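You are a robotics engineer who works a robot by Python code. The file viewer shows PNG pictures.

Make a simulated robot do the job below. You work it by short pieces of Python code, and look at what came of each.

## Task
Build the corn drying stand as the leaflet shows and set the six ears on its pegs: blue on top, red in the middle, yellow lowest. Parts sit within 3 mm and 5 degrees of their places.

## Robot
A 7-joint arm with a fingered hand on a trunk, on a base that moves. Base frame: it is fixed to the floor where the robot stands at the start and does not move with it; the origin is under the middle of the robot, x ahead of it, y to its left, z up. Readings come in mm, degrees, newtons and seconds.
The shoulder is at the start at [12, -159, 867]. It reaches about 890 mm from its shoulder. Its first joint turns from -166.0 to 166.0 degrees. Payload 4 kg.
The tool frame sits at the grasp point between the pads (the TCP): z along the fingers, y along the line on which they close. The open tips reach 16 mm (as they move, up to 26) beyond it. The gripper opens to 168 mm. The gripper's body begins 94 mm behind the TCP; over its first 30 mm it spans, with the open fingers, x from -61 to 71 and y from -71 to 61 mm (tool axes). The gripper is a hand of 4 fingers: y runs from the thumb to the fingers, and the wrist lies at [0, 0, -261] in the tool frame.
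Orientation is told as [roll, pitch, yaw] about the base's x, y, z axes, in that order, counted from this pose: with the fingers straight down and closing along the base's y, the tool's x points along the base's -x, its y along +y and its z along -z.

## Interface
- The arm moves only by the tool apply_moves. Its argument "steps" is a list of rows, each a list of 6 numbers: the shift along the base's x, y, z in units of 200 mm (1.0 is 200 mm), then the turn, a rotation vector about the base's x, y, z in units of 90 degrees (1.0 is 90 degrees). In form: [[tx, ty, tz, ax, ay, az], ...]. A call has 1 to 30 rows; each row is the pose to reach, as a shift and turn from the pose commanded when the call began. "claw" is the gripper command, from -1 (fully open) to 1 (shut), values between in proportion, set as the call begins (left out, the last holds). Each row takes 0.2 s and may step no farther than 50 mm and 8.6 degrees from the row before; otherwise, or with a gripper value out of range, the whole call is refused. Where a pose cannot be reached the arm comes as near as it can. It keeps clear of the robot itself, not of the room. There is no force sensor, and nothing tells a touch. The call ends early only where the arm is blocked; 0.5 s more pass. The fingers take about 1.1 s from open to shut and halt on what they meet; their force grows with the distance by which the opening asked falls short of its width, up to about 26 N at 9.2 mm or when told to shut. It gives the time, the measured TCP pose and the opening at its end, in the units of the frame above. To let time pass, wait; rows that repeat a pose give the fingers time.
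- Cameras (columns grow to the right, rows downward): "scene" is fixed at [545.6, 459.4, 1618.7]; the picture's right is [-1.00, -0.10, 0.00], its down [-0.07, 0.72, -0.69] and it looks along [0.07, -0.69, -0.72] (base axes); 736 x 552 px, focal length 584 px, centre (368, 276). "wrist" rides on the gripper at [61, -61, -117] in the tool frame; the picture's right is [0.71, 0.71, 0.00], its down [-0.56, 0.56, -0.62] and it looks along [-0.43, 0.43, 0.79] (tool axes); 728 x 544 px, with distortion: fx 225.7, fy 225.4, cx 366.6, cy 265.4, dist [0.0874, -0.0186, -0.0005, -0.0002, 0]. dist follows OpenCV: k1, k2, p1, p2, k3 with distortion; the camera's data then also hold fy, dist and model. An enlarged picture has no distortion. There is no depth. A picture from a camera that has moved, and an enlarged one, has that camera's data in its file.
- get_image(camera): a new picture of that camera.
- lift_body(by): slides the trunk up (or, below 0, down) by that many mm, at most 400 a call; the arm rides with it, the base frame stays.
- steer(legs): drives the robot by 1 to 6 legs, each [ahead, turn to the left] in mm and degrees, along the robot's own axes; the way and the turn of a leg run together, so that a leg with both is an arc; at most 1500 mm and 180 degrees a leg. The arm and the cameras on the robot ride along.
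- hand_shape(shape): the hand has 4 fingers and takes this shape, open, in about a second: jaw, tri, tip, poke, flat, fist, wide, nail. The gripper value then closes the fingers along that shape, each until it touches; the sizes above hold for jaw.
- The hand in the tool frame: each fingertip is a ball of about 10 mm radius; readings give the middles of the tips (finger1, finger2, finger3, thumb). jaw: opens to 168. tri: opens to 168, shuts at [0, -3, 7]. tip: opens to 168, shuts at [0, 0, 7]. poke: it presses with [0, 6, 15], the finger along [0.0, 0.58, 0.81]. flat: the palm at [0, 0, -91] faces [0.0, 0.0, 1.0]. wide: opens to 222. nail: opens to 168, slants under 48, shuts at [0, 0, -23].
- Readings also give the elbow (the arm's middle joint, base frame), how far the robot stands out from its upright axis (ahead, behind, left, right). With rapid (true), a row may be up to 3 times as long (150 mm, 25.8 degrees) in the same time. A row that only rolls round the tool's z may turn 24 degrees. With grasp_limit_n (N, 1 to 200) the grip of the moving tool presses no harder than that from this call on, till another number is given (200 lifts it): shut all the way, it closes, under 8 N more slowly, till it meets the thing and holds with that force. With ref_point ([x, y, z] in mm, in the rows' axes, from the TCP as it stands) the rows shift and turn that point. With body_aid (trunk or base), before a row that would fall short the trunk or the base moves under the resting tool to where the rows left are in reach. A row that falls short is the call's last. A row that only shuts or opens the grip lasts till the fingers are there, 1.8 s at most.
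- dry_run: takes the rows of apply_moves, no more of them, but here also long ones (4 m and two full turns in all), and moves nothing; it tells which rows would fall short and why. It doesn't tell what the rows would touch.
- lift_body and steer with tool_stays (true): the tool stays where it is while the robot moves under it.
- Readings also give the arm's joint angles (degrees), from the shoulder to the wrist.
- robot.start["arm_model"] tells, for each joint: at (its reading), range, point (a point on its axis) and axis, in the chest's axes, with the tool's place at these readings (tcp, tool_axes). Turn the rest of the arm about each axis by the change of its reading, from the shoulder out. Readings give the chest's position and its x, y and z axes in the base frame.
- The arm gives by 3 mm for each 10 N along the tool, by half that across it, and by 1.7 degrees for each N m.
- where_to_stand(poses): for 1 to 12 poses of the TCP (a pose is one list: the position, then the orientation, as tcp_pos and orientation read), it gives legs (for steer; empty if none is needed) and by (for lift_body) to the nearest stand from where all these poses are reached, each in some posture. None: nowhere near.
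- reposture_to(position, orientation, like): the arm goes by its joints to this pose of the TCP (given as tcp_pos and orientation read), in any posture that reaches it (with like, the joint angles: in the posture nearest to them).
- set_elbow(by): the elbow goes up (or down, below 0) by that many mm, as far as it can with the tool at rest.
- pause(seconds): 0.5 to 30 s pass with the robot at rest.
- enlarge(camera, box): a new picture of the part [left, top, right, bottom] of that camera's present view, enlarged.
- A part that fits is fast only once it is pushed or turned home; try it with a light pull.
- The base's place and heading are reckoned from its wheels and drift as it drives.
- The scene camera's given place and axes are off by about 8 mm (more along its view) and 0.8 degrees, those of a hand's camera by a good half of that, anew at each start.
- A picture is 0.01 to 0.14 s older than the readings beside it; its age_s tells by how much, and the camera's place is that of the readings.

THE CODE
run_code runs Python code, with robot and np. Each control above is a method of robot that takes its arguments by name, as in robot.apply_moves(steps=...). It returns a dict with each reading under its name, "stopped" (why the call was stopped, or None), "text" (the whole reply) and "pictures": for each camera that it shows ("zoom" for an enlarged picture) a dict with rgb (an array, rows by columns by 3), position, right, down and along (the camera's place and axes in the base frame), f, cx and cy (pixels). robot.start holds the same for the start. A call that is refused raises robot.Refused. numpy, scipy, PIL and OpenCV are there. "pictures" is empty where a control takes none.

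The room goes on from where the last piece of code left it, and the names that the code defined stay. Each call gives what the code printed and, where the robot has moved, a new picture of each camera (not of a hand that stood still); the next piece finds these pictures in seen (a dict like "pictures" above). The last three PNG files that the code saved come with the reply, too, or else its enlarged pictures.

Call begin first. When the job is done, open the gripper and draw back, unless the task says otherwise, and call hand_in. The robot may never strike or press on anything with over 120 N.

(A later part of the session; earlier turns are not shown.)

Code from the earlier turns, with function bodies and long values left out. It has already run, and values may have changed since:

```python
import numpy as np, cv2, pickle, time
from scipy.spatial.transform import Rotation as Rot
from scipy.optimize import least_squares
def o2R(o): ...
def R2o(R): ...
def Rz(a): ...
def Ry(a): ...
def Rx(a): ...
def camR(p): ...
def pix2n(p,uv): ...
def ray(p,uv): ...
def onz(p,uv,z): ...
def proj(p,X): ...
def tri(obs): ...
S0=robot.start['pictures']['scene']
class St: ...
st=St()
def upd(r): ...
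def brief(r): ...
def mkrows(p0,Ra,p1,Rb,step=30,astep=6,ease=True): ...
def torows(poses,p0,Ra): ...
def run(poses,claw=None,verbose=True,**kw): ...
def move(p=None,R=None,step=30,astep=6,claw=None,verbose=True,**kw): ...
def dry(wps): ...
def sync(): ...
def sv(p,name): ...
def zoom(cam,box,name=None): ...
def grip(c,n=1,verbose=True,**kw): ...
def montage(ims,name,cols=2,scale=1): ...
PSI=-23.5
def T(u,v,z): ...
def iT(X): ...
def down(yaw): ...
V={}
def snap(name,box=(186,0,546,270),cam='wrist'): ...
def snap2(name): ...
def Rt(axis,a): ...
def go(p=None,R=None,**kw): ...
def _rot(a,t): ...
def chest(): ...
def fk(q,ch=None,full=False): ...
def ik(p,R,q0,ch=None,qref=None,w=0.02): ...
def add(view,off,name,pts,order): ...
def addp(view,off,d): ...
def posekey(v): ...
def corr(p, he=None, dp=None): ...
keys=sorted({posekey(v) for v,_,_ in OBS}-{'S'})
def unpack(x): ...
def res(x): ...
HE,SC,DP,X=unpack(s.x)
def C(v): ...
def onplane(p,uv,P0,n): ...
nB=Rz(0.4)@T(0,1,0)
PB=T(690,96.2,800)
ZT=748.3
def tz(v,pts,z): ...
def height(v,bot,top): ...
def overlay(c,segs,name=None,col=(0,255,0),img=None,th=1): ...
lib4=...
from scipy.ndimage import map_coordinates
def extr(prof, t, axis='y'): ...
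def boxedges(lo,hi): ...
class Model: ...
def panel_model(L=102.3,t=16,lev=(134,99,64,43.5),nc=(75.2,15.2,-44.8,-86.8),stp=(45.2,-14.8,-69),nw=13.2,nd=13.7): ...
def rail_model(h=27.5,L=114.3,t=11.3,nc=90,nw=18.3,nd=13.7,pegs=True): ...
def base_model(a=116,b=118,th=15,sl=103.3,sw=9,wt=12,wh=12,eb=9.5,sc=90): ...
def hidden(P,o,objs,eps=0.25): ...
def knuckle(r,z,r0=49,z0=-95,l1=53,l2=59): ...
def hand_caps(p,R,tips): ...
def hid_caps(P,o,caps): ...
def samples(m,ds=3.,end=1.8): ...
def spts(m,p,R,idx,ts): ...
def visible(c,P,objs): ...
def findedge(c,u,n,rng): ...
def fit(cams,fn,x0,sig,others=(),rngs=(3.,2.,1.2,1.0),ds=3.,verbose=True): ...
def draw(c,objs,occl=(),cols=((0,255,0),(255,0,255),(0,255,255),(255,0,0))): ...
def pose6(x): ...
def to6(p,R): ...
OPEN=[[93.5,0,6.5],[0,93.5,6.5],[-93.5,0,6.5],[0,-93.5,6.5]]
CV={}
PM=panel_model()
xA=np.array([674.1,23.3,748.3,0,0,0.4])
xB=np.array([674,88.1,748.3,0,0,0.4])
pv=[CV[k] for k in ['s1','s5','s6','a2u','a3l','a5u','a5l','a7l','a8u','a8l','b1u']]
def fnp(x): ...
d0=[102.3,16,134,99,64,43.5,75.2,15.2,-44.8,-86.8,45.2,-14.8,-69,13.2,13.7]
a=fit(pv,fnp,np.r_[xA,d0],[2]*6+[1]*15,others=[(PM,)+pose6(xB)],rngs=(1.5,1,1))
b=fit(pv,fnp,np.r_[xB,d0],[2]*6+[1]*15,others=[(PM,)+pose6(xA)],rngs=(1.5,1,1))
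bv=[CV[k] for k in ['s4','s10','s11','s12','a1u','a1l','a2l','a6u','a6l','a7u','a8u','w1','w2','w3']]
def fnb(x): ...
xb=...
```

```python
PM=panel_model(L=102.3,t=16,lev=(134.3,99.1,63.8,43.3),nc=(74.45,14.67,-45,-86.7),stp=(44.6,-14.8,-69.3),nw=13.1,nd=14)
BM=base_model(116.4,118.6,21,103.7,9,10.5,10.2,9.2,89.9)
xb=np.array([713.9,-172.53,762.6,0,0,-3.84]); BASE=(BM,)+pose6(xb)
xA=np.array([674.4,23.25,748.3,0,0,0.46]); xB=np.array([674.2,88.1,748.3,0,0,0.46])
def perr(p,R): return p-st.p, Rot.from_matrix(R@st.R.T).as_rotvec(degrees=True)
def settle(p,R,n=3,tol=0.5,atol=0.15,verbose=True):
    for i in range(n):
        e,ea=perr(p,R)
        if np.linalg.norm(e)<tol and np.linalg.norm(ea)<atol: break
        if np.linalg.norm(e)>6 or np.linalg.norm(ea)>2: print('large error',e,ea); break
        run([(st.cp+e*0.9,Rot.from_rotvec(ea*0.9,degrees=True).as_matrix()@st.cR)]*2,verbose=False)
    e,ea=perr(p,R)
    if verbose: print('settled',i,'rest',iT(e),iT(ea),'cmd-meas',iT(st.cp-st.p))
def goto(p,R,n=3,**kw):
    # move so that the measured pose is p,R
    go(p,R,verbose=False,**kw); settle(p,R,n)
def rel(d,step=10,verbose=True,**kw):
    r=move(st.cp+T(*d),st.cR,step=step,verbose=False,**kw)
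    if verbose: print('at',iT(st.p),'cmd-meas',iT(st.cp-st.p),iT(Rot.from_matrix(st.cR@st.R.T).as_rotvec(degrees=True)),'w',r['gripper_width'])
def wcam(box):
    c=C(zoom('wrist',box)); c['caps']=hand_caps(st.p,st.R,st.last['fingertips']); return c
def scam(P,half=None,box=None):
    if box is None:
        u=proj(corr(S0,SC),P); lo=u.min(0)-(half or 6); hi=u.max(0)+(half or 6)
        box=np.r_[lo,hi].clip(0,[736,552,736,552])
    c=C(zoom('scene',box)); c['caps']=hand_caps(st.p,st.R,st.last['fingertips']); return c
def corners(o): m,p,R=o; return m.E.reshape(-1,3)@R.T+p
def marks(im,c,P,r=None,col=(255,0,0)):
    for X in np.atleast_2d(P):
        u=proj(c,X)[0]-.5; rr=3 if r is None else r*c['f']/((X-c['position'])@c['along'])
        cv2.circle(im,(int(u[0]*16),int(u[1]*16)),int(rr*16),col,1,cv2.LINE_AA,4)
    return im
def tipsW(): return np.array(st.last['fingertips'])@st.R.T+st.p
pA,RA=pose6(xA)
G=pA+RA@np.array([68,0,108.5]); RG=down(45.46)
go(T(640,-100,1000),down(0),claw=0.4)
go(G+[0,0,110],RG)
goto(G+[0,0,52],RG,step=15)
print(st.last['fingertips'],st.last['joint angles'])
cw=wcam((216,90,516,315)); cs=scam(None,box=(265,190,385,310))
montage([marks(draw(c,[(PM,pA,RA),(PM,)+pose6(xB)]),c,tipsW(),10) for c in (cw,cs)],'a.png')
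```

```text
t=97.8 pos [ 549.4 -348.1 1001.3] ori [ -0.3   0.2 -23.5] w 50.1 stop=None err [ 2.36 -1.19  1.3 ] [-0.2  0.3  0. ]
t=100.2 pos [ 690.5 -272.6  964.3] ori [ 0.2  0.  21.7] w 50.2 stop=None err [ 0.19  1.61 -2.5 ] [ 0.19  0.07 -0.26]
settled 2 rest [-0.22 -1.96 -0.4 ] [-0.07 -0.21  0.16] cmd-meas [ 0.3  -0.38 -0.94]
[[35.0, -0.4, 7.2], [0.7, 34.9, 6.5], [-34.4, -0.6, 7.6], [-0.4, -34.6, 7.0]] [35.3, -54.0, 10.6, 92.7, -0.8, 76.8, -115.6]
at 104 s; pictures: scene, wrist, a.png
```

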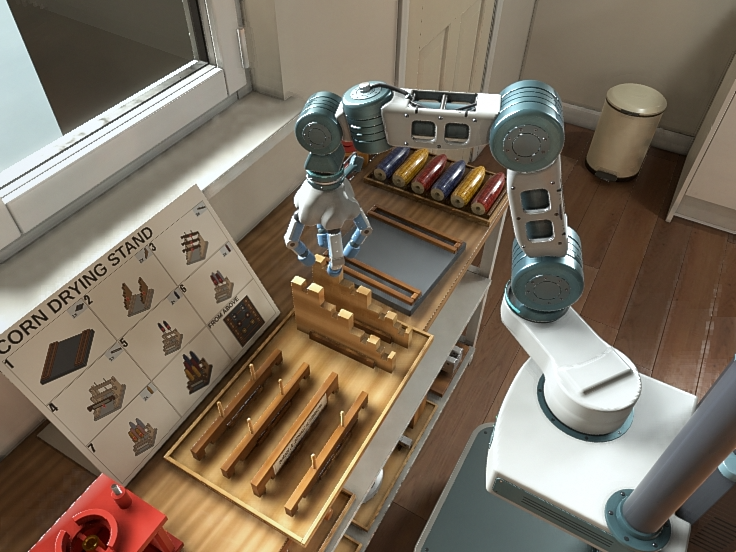

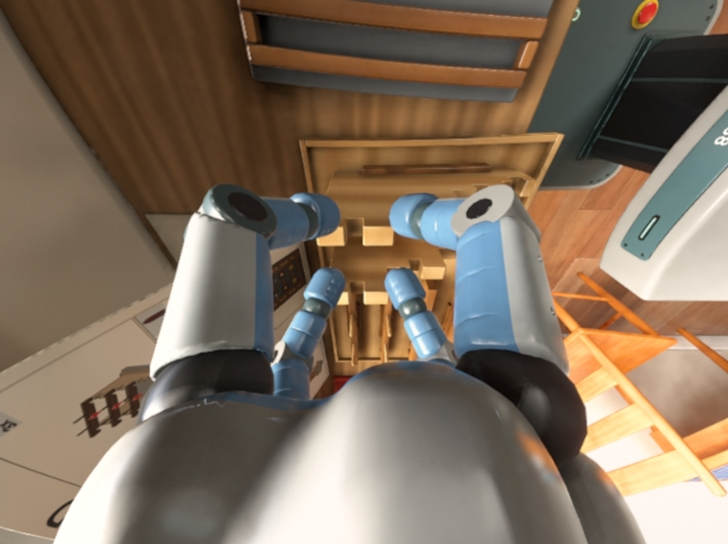

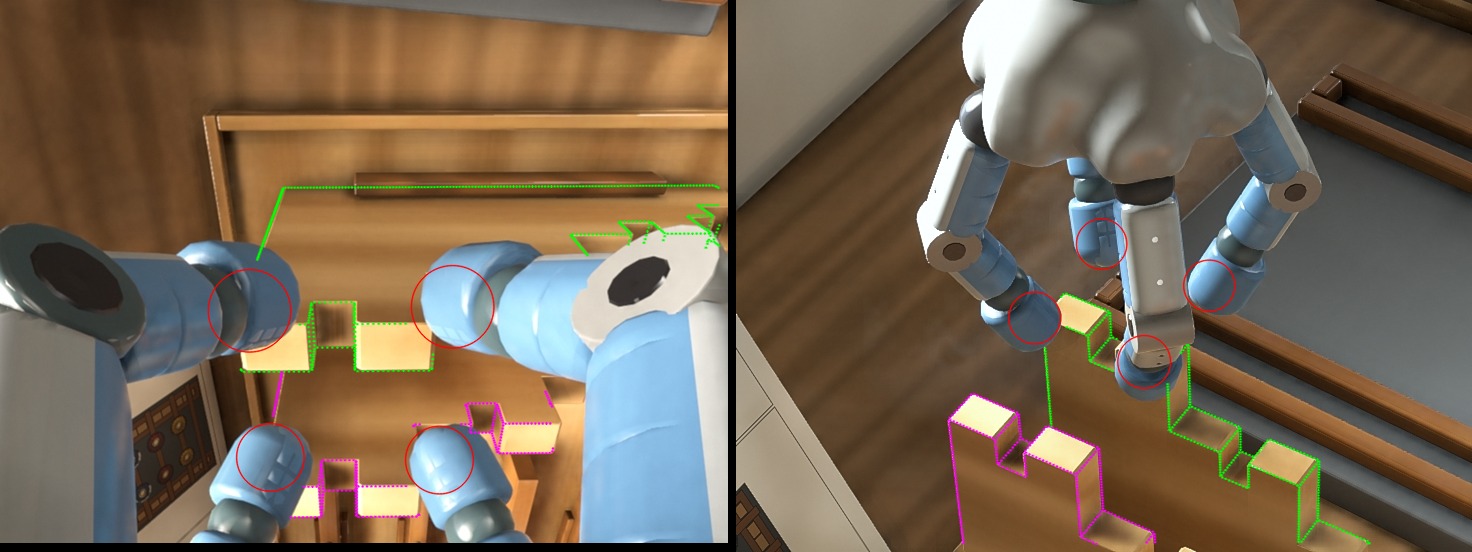

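```python
PA=(PM,)+pose6(xA); PB=(PM,)+pose6(xB)
def camfix(c,objs,rngs=(2.5,1.5,1.),sig=(.1,.1,.1,2,2,2),verbose=False):
    # find the world shift of the camera that makes the static objects fit
    E=np.concatenate([m.E@R.T+p for m,p,R in objs]); M=Model(E,np.zeros((0,2,3))); o=c['position']
    def fn(x):
        R=Rot.from_rotvec(-x[:3],degrees=True).as_matrix(); return M,o-R@o-x[3:],R
    x=np.zeros(6)
    idx,ts=samples(M,3.); P,D=spts(M,np.zeros(3),np.eye(3),idx,ts); ok=visible(c,P,objs); P=P[ok];D=D[ok]
    for rg in rngs:
        cc=corr(c,None,x); u=proj(cc,P); t=proj(cc,P+D)-u; ln=np.linalg.norm(t,axis=1); n=np.c_[-t[:,1],t[:,0]]/ln[:,None]
        ppm=c['f']/((P-o)@c['along']); off,g,k=findedge(c,u,n,max(2,round(rg*np.median(ppm)))); k&=ln>.25*ppm
        tg=u+n*off[:,None]; w=np.minimum(g/8,1)/ppm/.4
        s=least_squares(lambda x:np.r_[(((proj(corr(c,None,x),P)-tg)*n).sum(1)*w)[k],x/np.array(sig)*3],x,loss='soft_l1'); x=s.x
    if verbose: print('camfix',iT(x[:3]),iT(x[3:]),k.sum(),np.median(np.abs(s.fun))*.4)
    return corr(c,None,x),x
G0=G+[0,0,52]
for d in [(0,0,0),(0,-1,0),(0,-1,0),(0,-1,0),(0,-1,0),(0,1,0),(0,1,0),(0,1,0),(1,0,0),(1,0,0),(-1,0,0),(-1,0,0),(0,0,1),(0,0,1),(0,0,-1),(0,0,-1)]:
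    rel(d,verbose=False)
    c,x=camfix(wcam((216,90,516,315)),[PA,PB])
    print(d,'cmd',iT(st.cp-G0),'meas',iT(st.p-G0),'cam',iT(st.p+x[3:]-G0),iT(x[:3]),st.last['chest position'])
sv(draw(c,[PA,PB]),'a.png')
```

```text
(0, 0, 0) cmd [ 0.53  1.58 -0.54] meas [0.09 2.01 0.3 ] cam [-0.09  1.89 -0.09] [ 0.18 -0.26 -0.01] [179.9, -78.3, 949.9]
(0, -1, 0) cmd [ 0.53  0.58 -0.54] meas [ 1.76 -1.08  0.2 ] cam [ 2.42 -1.2   0.  ] [ 0.13 -0.16 -0.  ] [179.7, -78.4, 949.9]
(0, -1, 0) cmd [ 0.53 -0.42 -0.54] meas [ 1.39 -1.46 -1.3 ] cam [ 0.41 -0.47 -1.41] [ 0.2  -0.03 -0.03] [179.9, -78.3, 949.9]
(0, -1, 0) cmd [ 0.53 -1.42 -0.54] meas [ 0.58 -2.36 -0.3 ] cam [ 0.35 -1.73 -0.31] [ 0.08 -0.16 -0.02] [179.9, -78.3, 949.9]
(0, -1, 0) cmd [ 0.53 -2.42 -0.54] meas [ 0.73 -3.71 -1.3 ] cam [ 0.49 -3.09 -1.76] [ 0.07 -0.09 -0.06] [179.8, -78.3, 949.9]
(0, 1, 0) cmd [ 0.53 -1.42 -0.54] meas [-0.78 -2.51  0.1 ] cam [-0.9  -2.48  0.15] [ 0.1  -0.1  -0.02] [179.9, -78.2, 949.9]
(0, 1, 0) cmd [ 0.53 -0.42 -0.54] meas [ 0.56 -1.06  0.8 ] cam [ 0.37 -0.74  1.  ] [ 0.18 -0.19 -0.02] [179.8, -78.3, 949.9]
(0, 1, 0) cmd [ 0.53  0.58 -0.54] meas [-0.38 -0.16 -1.4 ] cam [-0.47  0.19 -1.15] [ 0.1  -0.17 -0.  ] [179.9, -78.2, 949.9]
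(1, 0, 0) cmd [ 1.53  0.58 -0.54] meas [1.56 0.14 1.2 ] cam [0.64 0.99 1.23] [ 0.27 -0.15 -0.01] [179.9, -78.2, 949.9]
(1, 0, 0) cmd [ 2.53  0.58 -0.54] meas [ 2.12  0.6  -0.5 ] cam [ 0.79  0.45 -0.46] [ 0.27  0.06 -0.  ] [180.0, -78.2, 949.9]
(-1, 0, 0) cmd [ 1.53  0.58 -0.54] meas [-0.18 -0.62 -0.2 ] cam [-1.16 -0.35  0.47] [ 0.19 -0.08 -0.01] [179.8, -78.3, 949.9]
(-1, 0, 0) cmd [ 0.53  0.58 -0.54] meas [-1.03 -0.66  0.1 ] cam [-1.13 -0.71  0.01] [ 0.25 -0.11 -0.02] [179.9, -78.3, 949.9]
(0, 0, 1) cmd [0.53 0.58 0.46] meas [-0.38 -0.16  1.2 ] cam [-0.82 -0.23  1.02] [ 0.11 -0.16 -0.02] [179.9, -78.3, 949.9]
(0, 0, 1) cmd [0.53 0.58 1.46] meas [-0.2   0.68  3.8 ] cam [0.05 0.6  1.94] [ 0.25 -0.2   0.  ] [179.9, -78.3, 949.9]
(0, 0, -1) cmd [0.53 0.58 0.46] meas [-0.79  0.54  2.8 ] cam [0.06 1.58 1.88] [ 0.21 -0.1  -0.01] [179.9, -78.3, 949.9]
(0, 0, -1) cmd [ 0.53  0.58 -0.54] meas [-0.5   1.86  0.7 ] cam [-1.    0.78  1.03] [ 0.14 -0.24 -0.  ] [180.0, -78.3, 949.9]
at 111 s; pictures: scene, wrist, a.png
```

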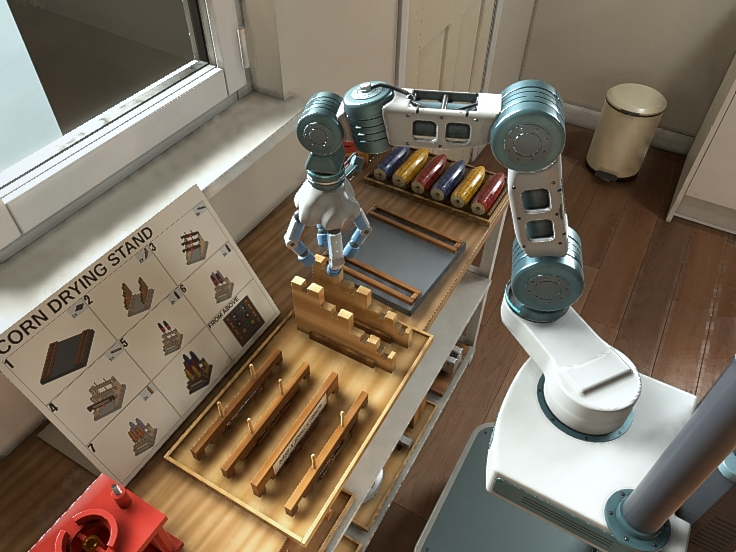

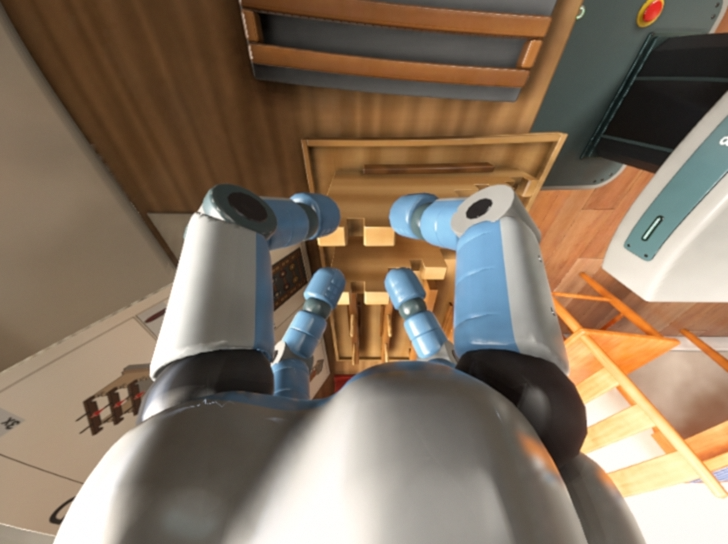

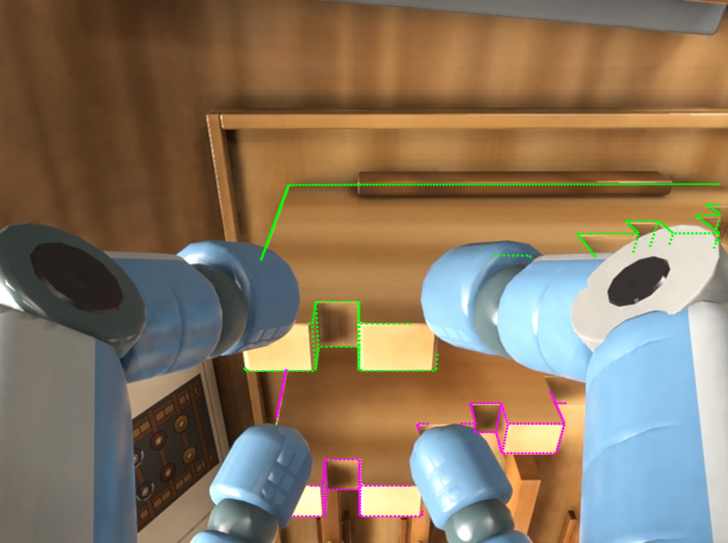

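```python
BIAS=T(0.4,0.3,-0.4)
def cmd(p,R,**kw):
    kw.setdefault('verbose',False); r=go(np.array(p)+BIAS,R,**kw)
    e,ea=perr(np.array(p),R); print('at',iT(st.p),'target-meas',iT(e),iT(ea),'w',r['gripper_width']); return r
cmd(G+[0,0,20],RG,step=10); cmd(G,RG,step=8)
print(st.last['fingertips'])
cw=wcam((216,90,516,315)); cs=scam(None,box=(265,220,385,340))
montage([marks(draw(c,[PA,PB]),c,tipsW(),10) for c in (cw,cs)],'a.png')
```

```text
at [744.75  23.63 876.5 ] target-meas [-2.35  0.17  0.3 ] [-0.07 -0.21  0.16] w 50.2
at [742.68  24.36 857.1 ] target-meas [-0.28 -0.57 -0.3 ] [-0.14 -0.14  0.16] w 50.2
[[35.0, -0.4, 7.2], [0.7, 34.9, 6.5], [-34.4, -0.6, 7.6], [-0.4, -34.6, 7.0]]
at 114 s; pictures: scene, wrist, a.png
```

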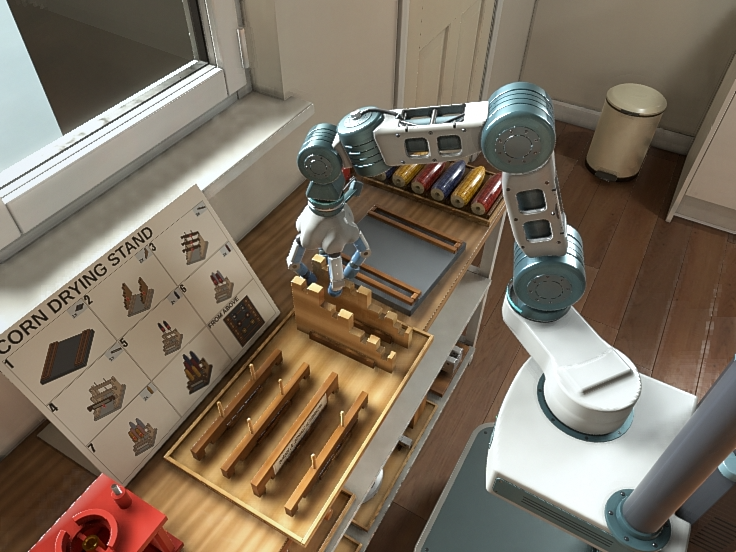

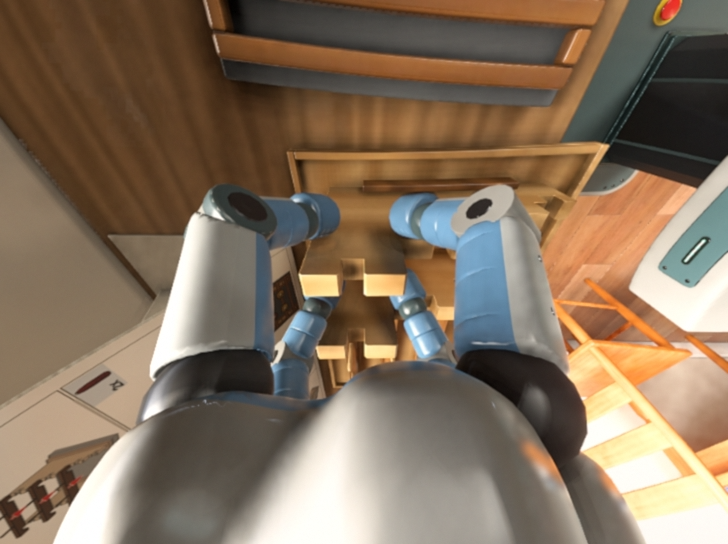

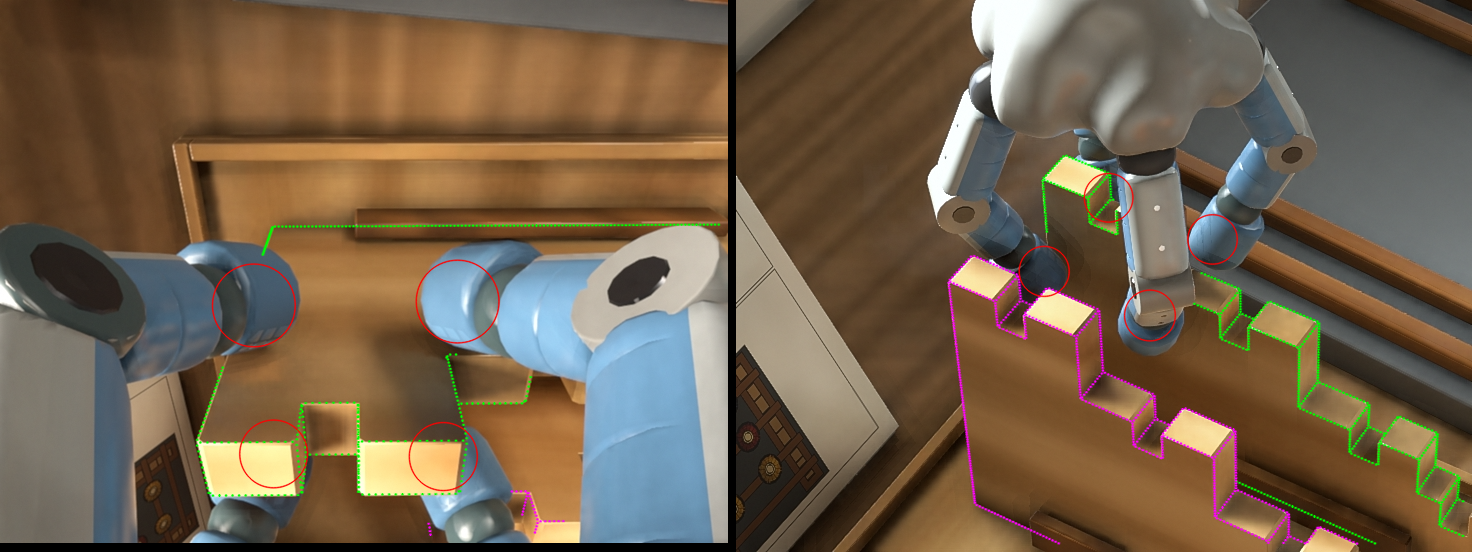

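```python
G=pA+RA@np.array([71,0,105.5])
cmd(G,RG)
grip(1.0,n=2,grasp_limit_n=20)
cw=wcam((216,90,516,315)); cs=scam(None,box=(265,220,425,380))
def fitpose(cams,m,x0,others=(),sig=(3,3,3,2,2,2),**kw): return fit(cams,lambda x:(m,)+pose6(x),x0,sig,others,**kw)
x=fitpose([cw,cs],PM,xA,[PB])
montage([marks(draw(c,[(PM,)+pose6(x),PB]),c,tipsW(),10) for c in (cw,cs)],'a.png')
```

```text
at [746.38  24.88 852.1 ] target-meas [-0.99 -1.06  1.7 ] [-0.07 -0.21  0.16] w 50.2
t=116.5 pos [ 694.2 -274.7  851.8] ori [ 0.2  0.  21.8] w 27.4 stop=None [[20.8, 0.3, 5.9], [0.1, 20.1, 6.6], [-20.1, -0.2, 6.1], [0.1, -21.0, 5.1]]
fit [675.47  22.05 747.71  -0.98  -0.18   0.24] n,med(mm): [(155, 0.25), (241, 0.18)]
at 116 s; pictures: scene, wrist, a.png
```

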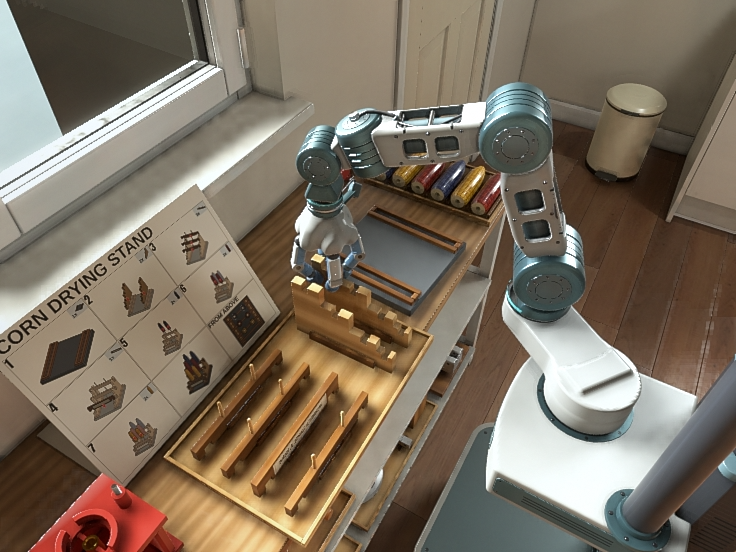

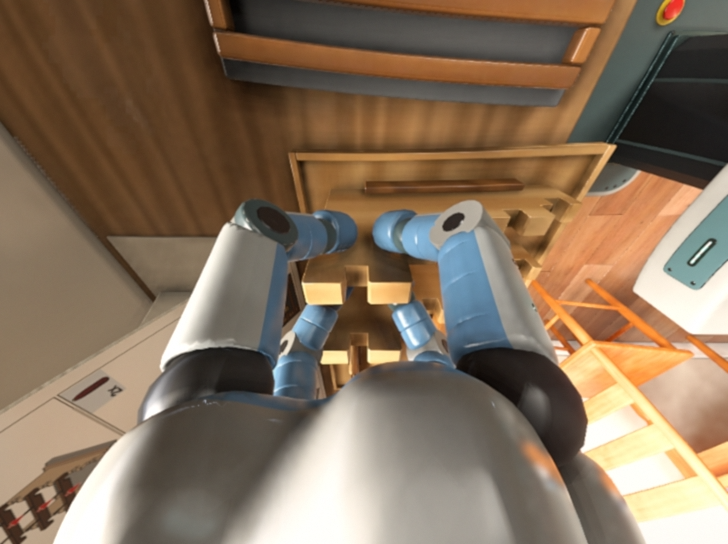

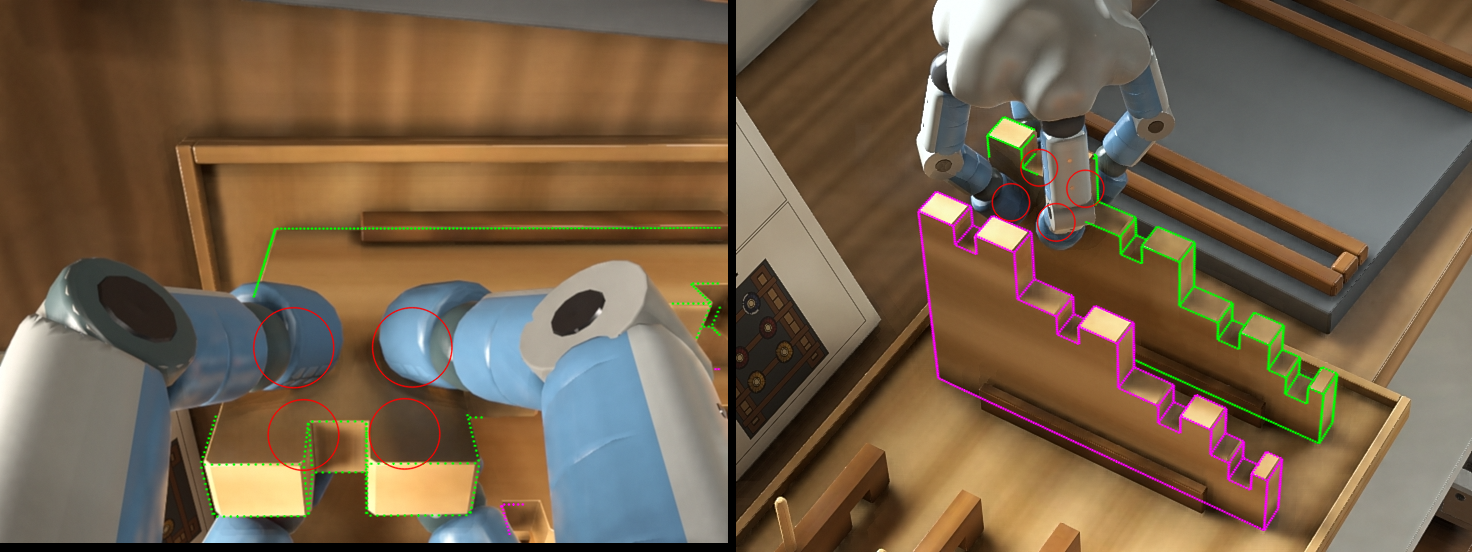

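```python
def inhand(p,R): return st.R.T@(p-st.p), st.R.T@R
def fromhand(h): return st.p+st.R@h[0], st.R@h[1]
H=inhand(*pose6(x))
rel((0,0,12),step=4); rel((0,0,40),step=10)
print(st.last['fingertips'])
xp=to6(*fromhand(H)); print(xp)
cw=wcam((216,90,576,315)); cs=scam(corners((PM,)+pose6(xp)),10)
x=fitpose([cw,cs],PM,xp,[PB],rngs=(5,3,2,1.2,1))
montage([draw(c,[(PM,)+pose6(x),PB]) for c in (cw,cs)],'a.png')
```

```text
at [745.1   23.56 865.4 ] cmd-meas [0.69 0.56 0.  ] [-0.28 -0.    0.16] w 27.3
at [744.91  23.26 905.2 ] cmd-meas [0.89 0.86 0.2 ] [-0.28 -0.    0.16] w 27.3
[[20.8, 0.3, 5.9], [0.1, 20.1, 6.6], [-20.1, -0.2, 6.1], [0.1, -21.0, 5.1]]
[674.47  20.67 800.93  -0.84  -0.32   0.24]
fit [677.52  23.53 800.92  -0.57  -1.07   0.36] n,med(mm): [(224, 0.17), (313, 0.18)]
at 120 s; pictures: scene, wrist, a.png
```

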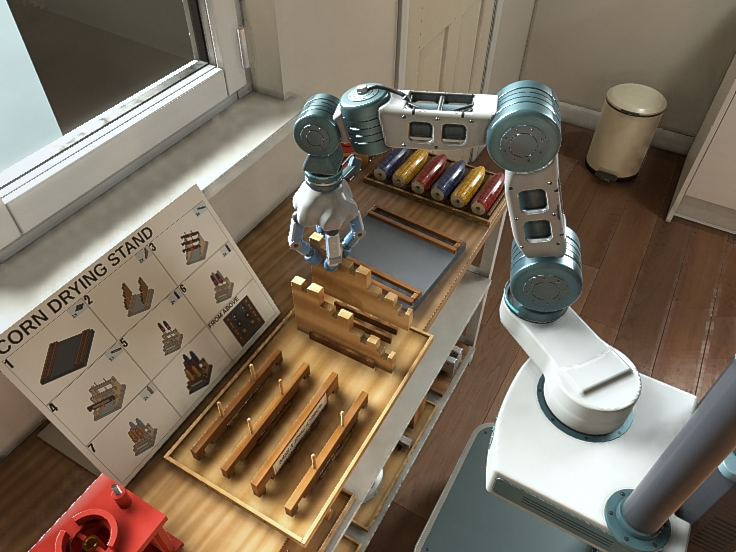

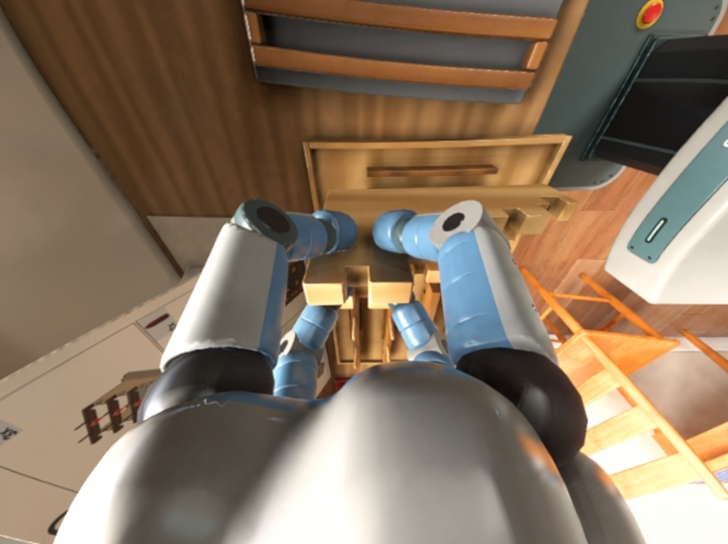

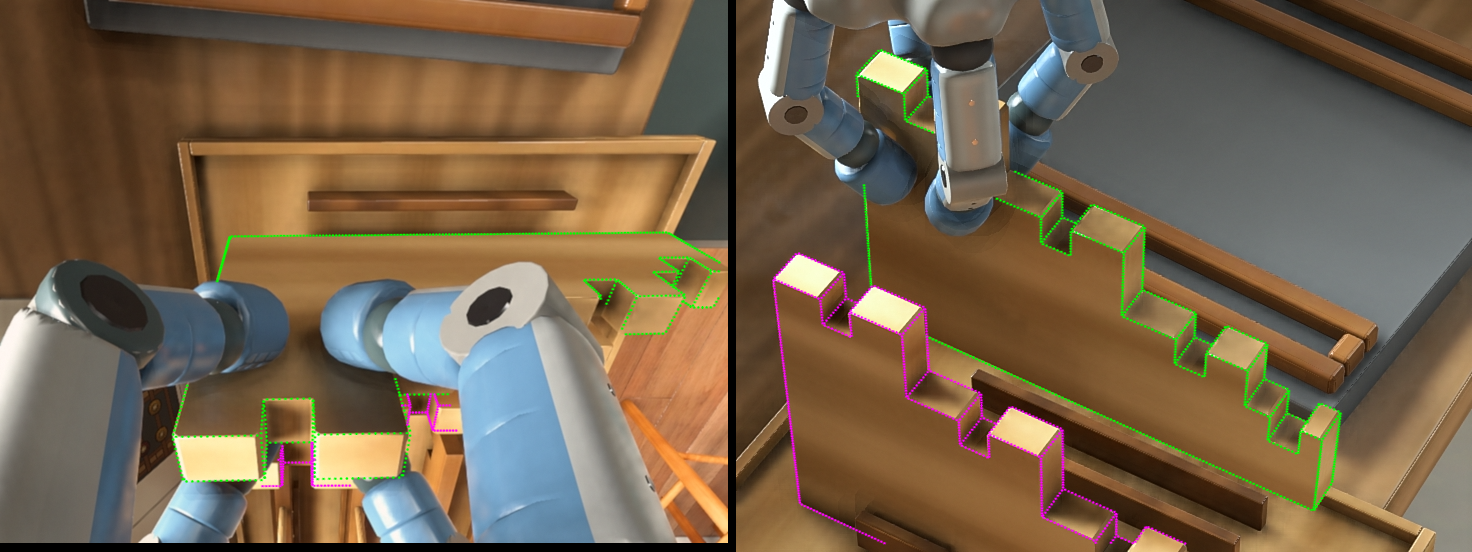

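```python
H=inhand(*pose6(x))
def tcpfor(p,R,h=None):
    h=h or H; RR=R@h[1].T; return p-RR@h[0],RR
def slot(s,dz=0):
    _,p,R=BASE; return p+R@np.array([0,s*90,dz]),R
def camfix2(c,objs,occl,**kw):
    ob=list(objs)
    E=np.concatenate([m.E@R.T+p for m,p,R in ob])
    empt=[(type('M',(),dict(E=np.zeros((0,2,3)),B=m.B)),p,R) for m,p,R in occl]
    return camfix(c,ob+empt,**kw)
def measure(m,static,wbox,occl=(),half=10,rngs=(3,2,1.2,1),show=True,sbox=None):
    global H
    xp=to6(*fromhand(H)); held=(m,)+pose6(xp)
    cw=wcam(wbox); cs=scam(corners(held),half,box=sbox)
    cw2,dw=camfix2(cw,static,[held]+list(occl)); cs2,dsn=camfix2(cs,static,[held]+list(occl),sig=(.003,.003,.003,1,1,1))
    x=fitpose([cw2,cs2],m,xp,list(static)+list(occl),rngs=rngs)
    print('wrist fix',iT(dw[:3]),iT(dw[3:]),'scene fix',iT(dsn[3:]),'pred',xp)
    if show: montage([draw(c,[(m,)+pose6(x)]+list(static),occl) for c in (cw2,cs2)],'a.png')
    return x
def relto(x,tgt):
    p,R=pose6(x); return np.r_[tgt[1].T@(p-tgt[0]),Rot.from_matrix(tgt[1].T@R).as_euler('xyz',degrees=True)]
cmd(*tcpfor(*slot(-1,45)),step=20); cmd(*tcpfor(*slot(-1,23)),step=8)
x=measure(PM,[BASE],(216,90,576,315),[PB]); print('rel slot',relto(x,slot(-1)))
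```

```text
at [ 776.79 -268.75  909.6 ] target-meas [0.14 0.05 0.98] [ 0.1   0.29 -0.2 ] w 27.0
at [ 776.86 -267.41  887.9 ] target-meas [ 0.07 -1.29  0.68] [ 0.1   0.29 -0.2 ] w 27.0
fit [ 708.53 -263.24  782.85    0.34   -0.58   -3.52] n,med(mm): [(194, 0.17), (324, 0.22)]
wrist fix [ 0.65  0.13 -0.01] [ 1.22 -1.77 -4.27] scene fix [0.27 1.84 1.57] pred [ 708.31 -261.45  784.56   -0.08   -0.3    -3.64]
rel slot [ 0.72 -0.86 20.25  0.34 -0.58  0.32]
at 125 s; pictures: scene, wrist, a.png
```

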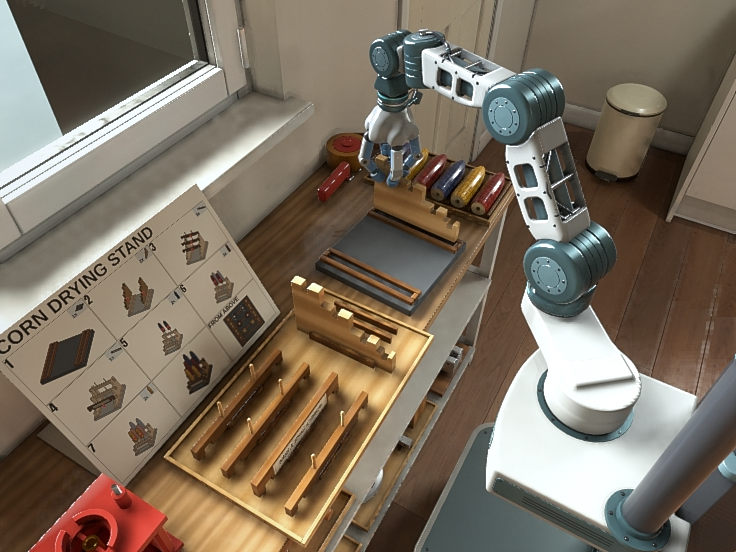

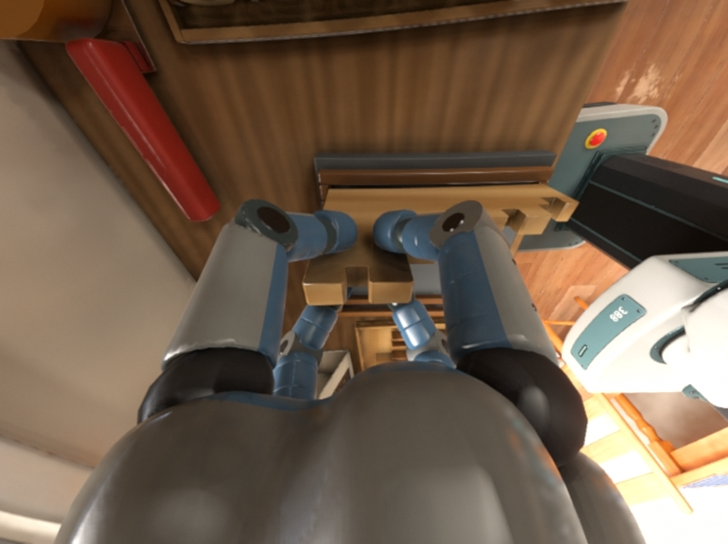

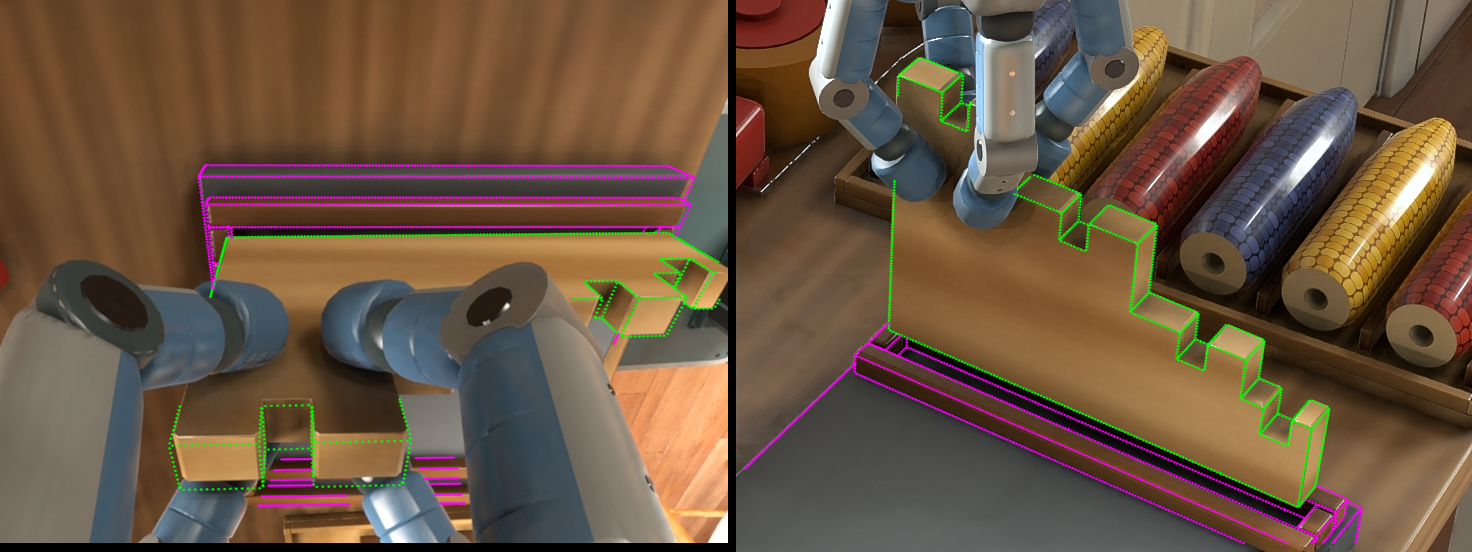

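```python
def rob(r): return np.sign(r)*np.sqrt(2*(np.sqrt(1+r*r)-1)) 
def cau(r): return np.sign(r)*np.sqrt(np.log1p(r*r))
def camfix(c,objs,rngs=(2.,1.2,1.),sig=(.1,.1,.1,.6,.6,.6),verbose=False):
    E=np.concatenate([m.E@R.T+p for m,p,R in objs]); M=Model(E,np.zeros((0,2,3))); o=c['position']
    x=np.zeros(6)
    idx,ts=samples(M,3.); P,D=spts(M,np.zeros(3),np.eye(3),idx,ts); ok=visible(c,P,objs); P=P[ok];D=D[ok]
    if len(P)<20: return c,x
    for rg in rngs:
        cc=corr(c,None,x); u=proj(cc,P); t=proj(cc,P+D)-u; ln=np.linalg.norm(t,axis=1); n=np.c_[-t[:,1],t[:,0]]/ln[:,None]
        ppm=c['f']/((P-o)@c['along']); off,g,k=findedge(c,u,n,max(2,round(rg*np.median(ppm)))); k&=ln>.25*ppm
        tg=u+n*off[:,None]; w=np.minimum(g/8,1)/ppm/.4; sc=np.sqrt(min(1,25/max(k.sum(),1)))
        s=least_squares(lambda x:np.r_[cau((((proj(corr(c,None,x),P)-tg)*n).sum(1)*w)[k])*sc,x/np.array(sig)],x); x=s.x
    return corr(c,None,x),x
x=measure(PM,[BASE],(216,90,576,315),[PB]); print('rel slot',relto(x,slot(-1)))
```

```text
fit [ 708.   -262.99  783.31    0.16   -0.53   -3.45] n,med(mm): [(228, 0.23), (334, 0.24)]
wrist fix [-0.01 -0.   -0.04] [ 0.02  0.09 -0.38] scene fix [0.9  0.46 0.37] pred [ 708.31 -261.45  784.56   -0.08   -0.3    -3.64]
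rel slot [ 0.18 -0.66 20.71  0.16 -0.53  0.39]
at 125 s; pictures: a.png
```

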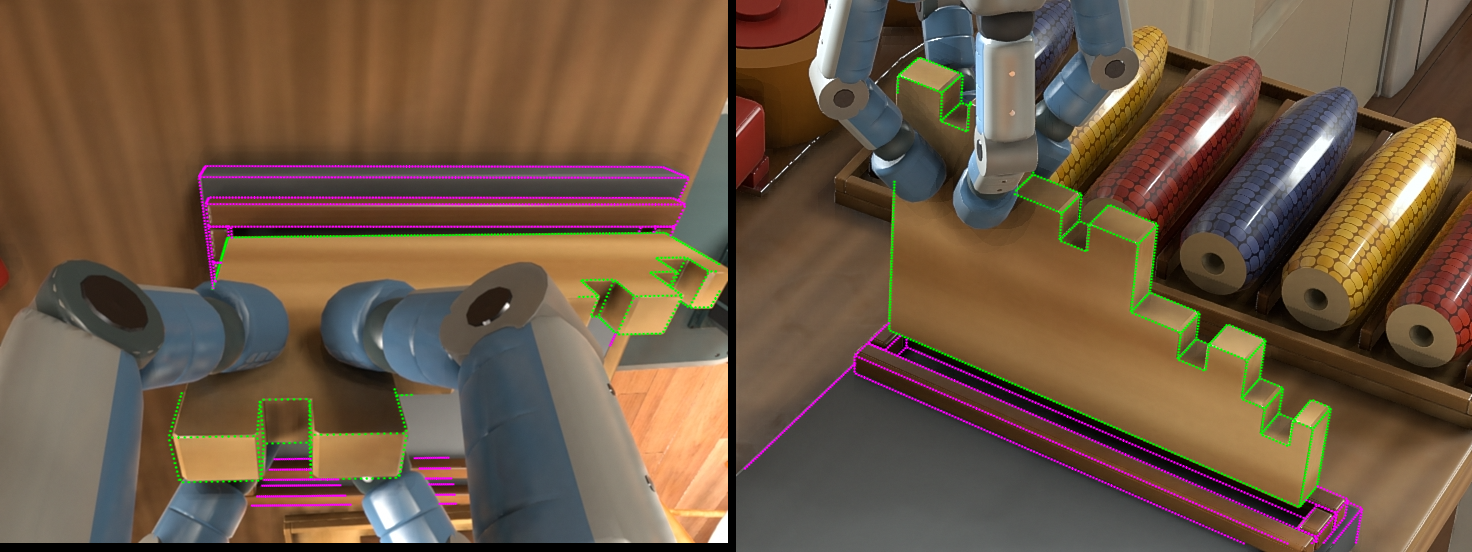

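```python
H=inhand(*pose6(x))
cmd(*tcpfor(*slot(-1,13)),step=5)
x=measure(PM,[BASE],(216,90,576,315),[PB]); rr=relto(x,slot(-1)); print('rel slot',rr)
if np.abs(rr[:2]).max()<2.2:
    cmd(*tcpfor(*slot(-1,6)),step=3)
    x=measure(PM,[BASE],(216,90,576,315),[PB]); print('rel slot',relto(x,slot(-1)))
```

```text
at [ 778.13 -266.31  877.8 ] target-meas [-0.45 -0.68  1.75] [ 0.04 -0.11 -0.19] w 27.0
fit [ 708.08 -261.18  775.85    0.02    0.08   -3.83] n,med(mm): [(232, 0.22), (338, 0.25)]
wrist fix [ 0.05 -0.05 -0.01] [ 0.24 -0.2   0.17] scene fix [0.83 0.46 0.44] pred [ 708.11 -261.96  773.98   -0.05    0.11   -3.65]
rel slot [ 0.13  1.16 13.25  0.02  0.08  0.01]
at [ 777.91 -267.06  872.  ] target-meas [-0.23  0.07  0.55] [ 0.05  0.03 -0.19] w 27.1
fit [ 707.73 -262.04  769.43    0.05    0.06   -3.77] n,med(mm): [(228, 0.13), (258, 0.22)]
wrist fix [-0.    0.03 -0.01] [-0.24  0.04 -0.13] scene fix [0.83 0.41 0.44] pred [ 708.14 -262.73  768.01   -0.05   -0.03   -3.65]
rel slot [-0.16  0.28  6.83  0.05  0.06  0.07]
at 127 s; pictures: scene, wrist, a.png
```

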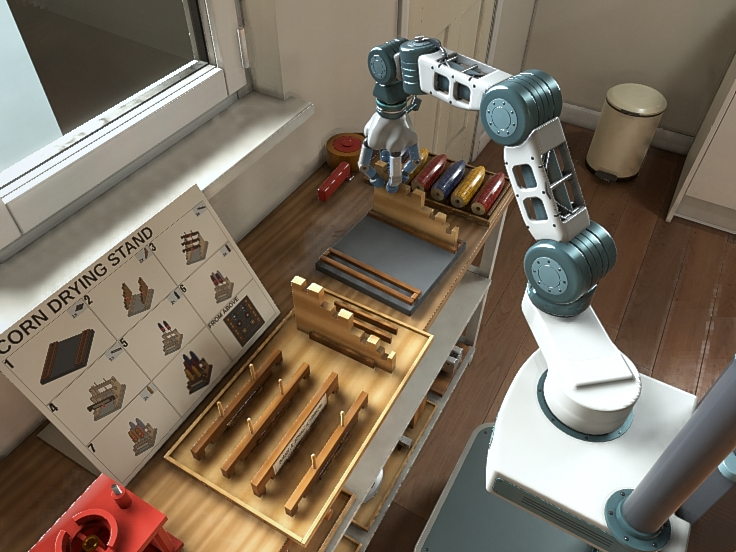

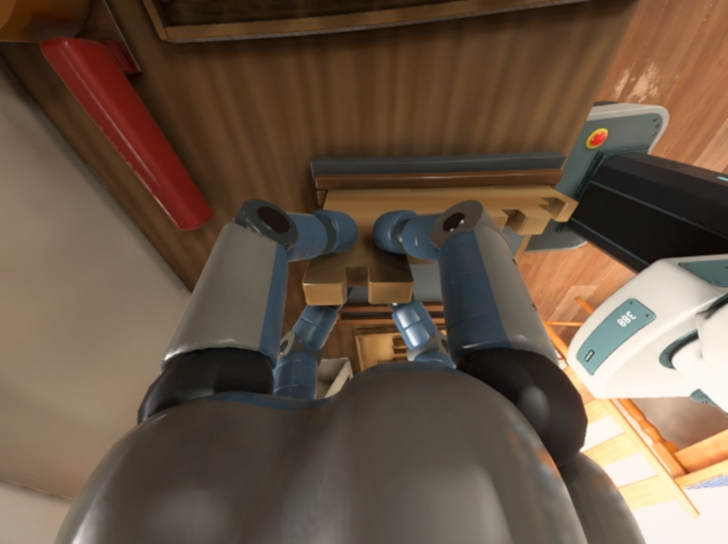

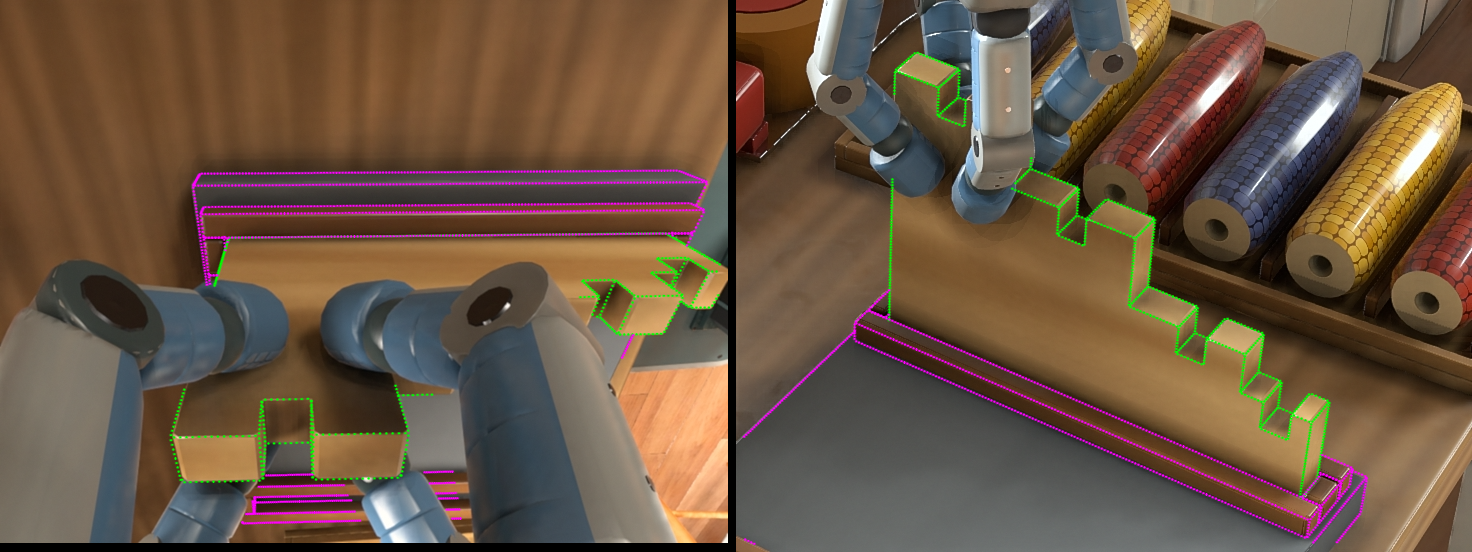

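```python
cmd(*tcpfor(*slot(-1,-1.5)),step=3)
x=measure(PM,[BASE],(216,90,576,315),[PB],show=False); print('rel slot',relto(x,slot(-1)))
grip(0.62,n=2); grip(0.35,n=2)
H=inhand(*pose6(x))
x=measure(PM,[BASE],(216,90,576,315),[PB]); print('rel slot',relto(x,slot(-1)))
```

```text
at [ 777.94 -267.37  865.4 ] target-meas [-0.26  0.39 -0.35] [ 0.05  0.03 -0.19] w 27.1
fit [ 707.56 -261.92  762.57    0.33    0.15   -3.59] n,med(mm): [(159, 0.27), (258, 0.23)]
wrist fix [ 0.01 -0.04 -0.  ] [ 0.14  0.03 -0.18] scene fix [0.83 0.41 0.41] pred [ 708.17 -263.05  761.41   -0.05   -0.03   -3.65]
rel slot [-0.34  0.38 -0.03  0.33  0.15  0.25]
t=129.2 pos [ 606.8 -555.2  864.9] ori [ 1.4  0.6 17.6] w 31.7 stop=None [[23.4, 0.4, 6.4], [0.3, 23.4, 5.9], [-22.2, -0.6, 6.0], [0.4, -23.7, 4.8]]
t=130.4 pos [ 606.3 -554.4  865.1] ori [ 1.5  0.7 17.5] w 57.6 stop=None [[38.1, 0.1, 6.0], [0.2, 37.5, 5.8], [-36.9, 0.4, 6.1], [-0.7, -37.2, 5.4]]
fit [ 707.57 -262.07  762.3     0.4     0.2    -3.62] n,med(mm): [(128, 0.15), (259, 0.25)]
wrist fix [-0.    0.02 -0.02] [-0.15  0.56 -0.32] scene fix [0.83 0.42 0.41] pred [ 707.56 -261.92  762.57    0.33    0.15   -3.59]
rel slot [-0.32  0.24 -0.3   0.4   0.2   0.22]
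at 130 s; pictures: scene, wrist, a.png
```

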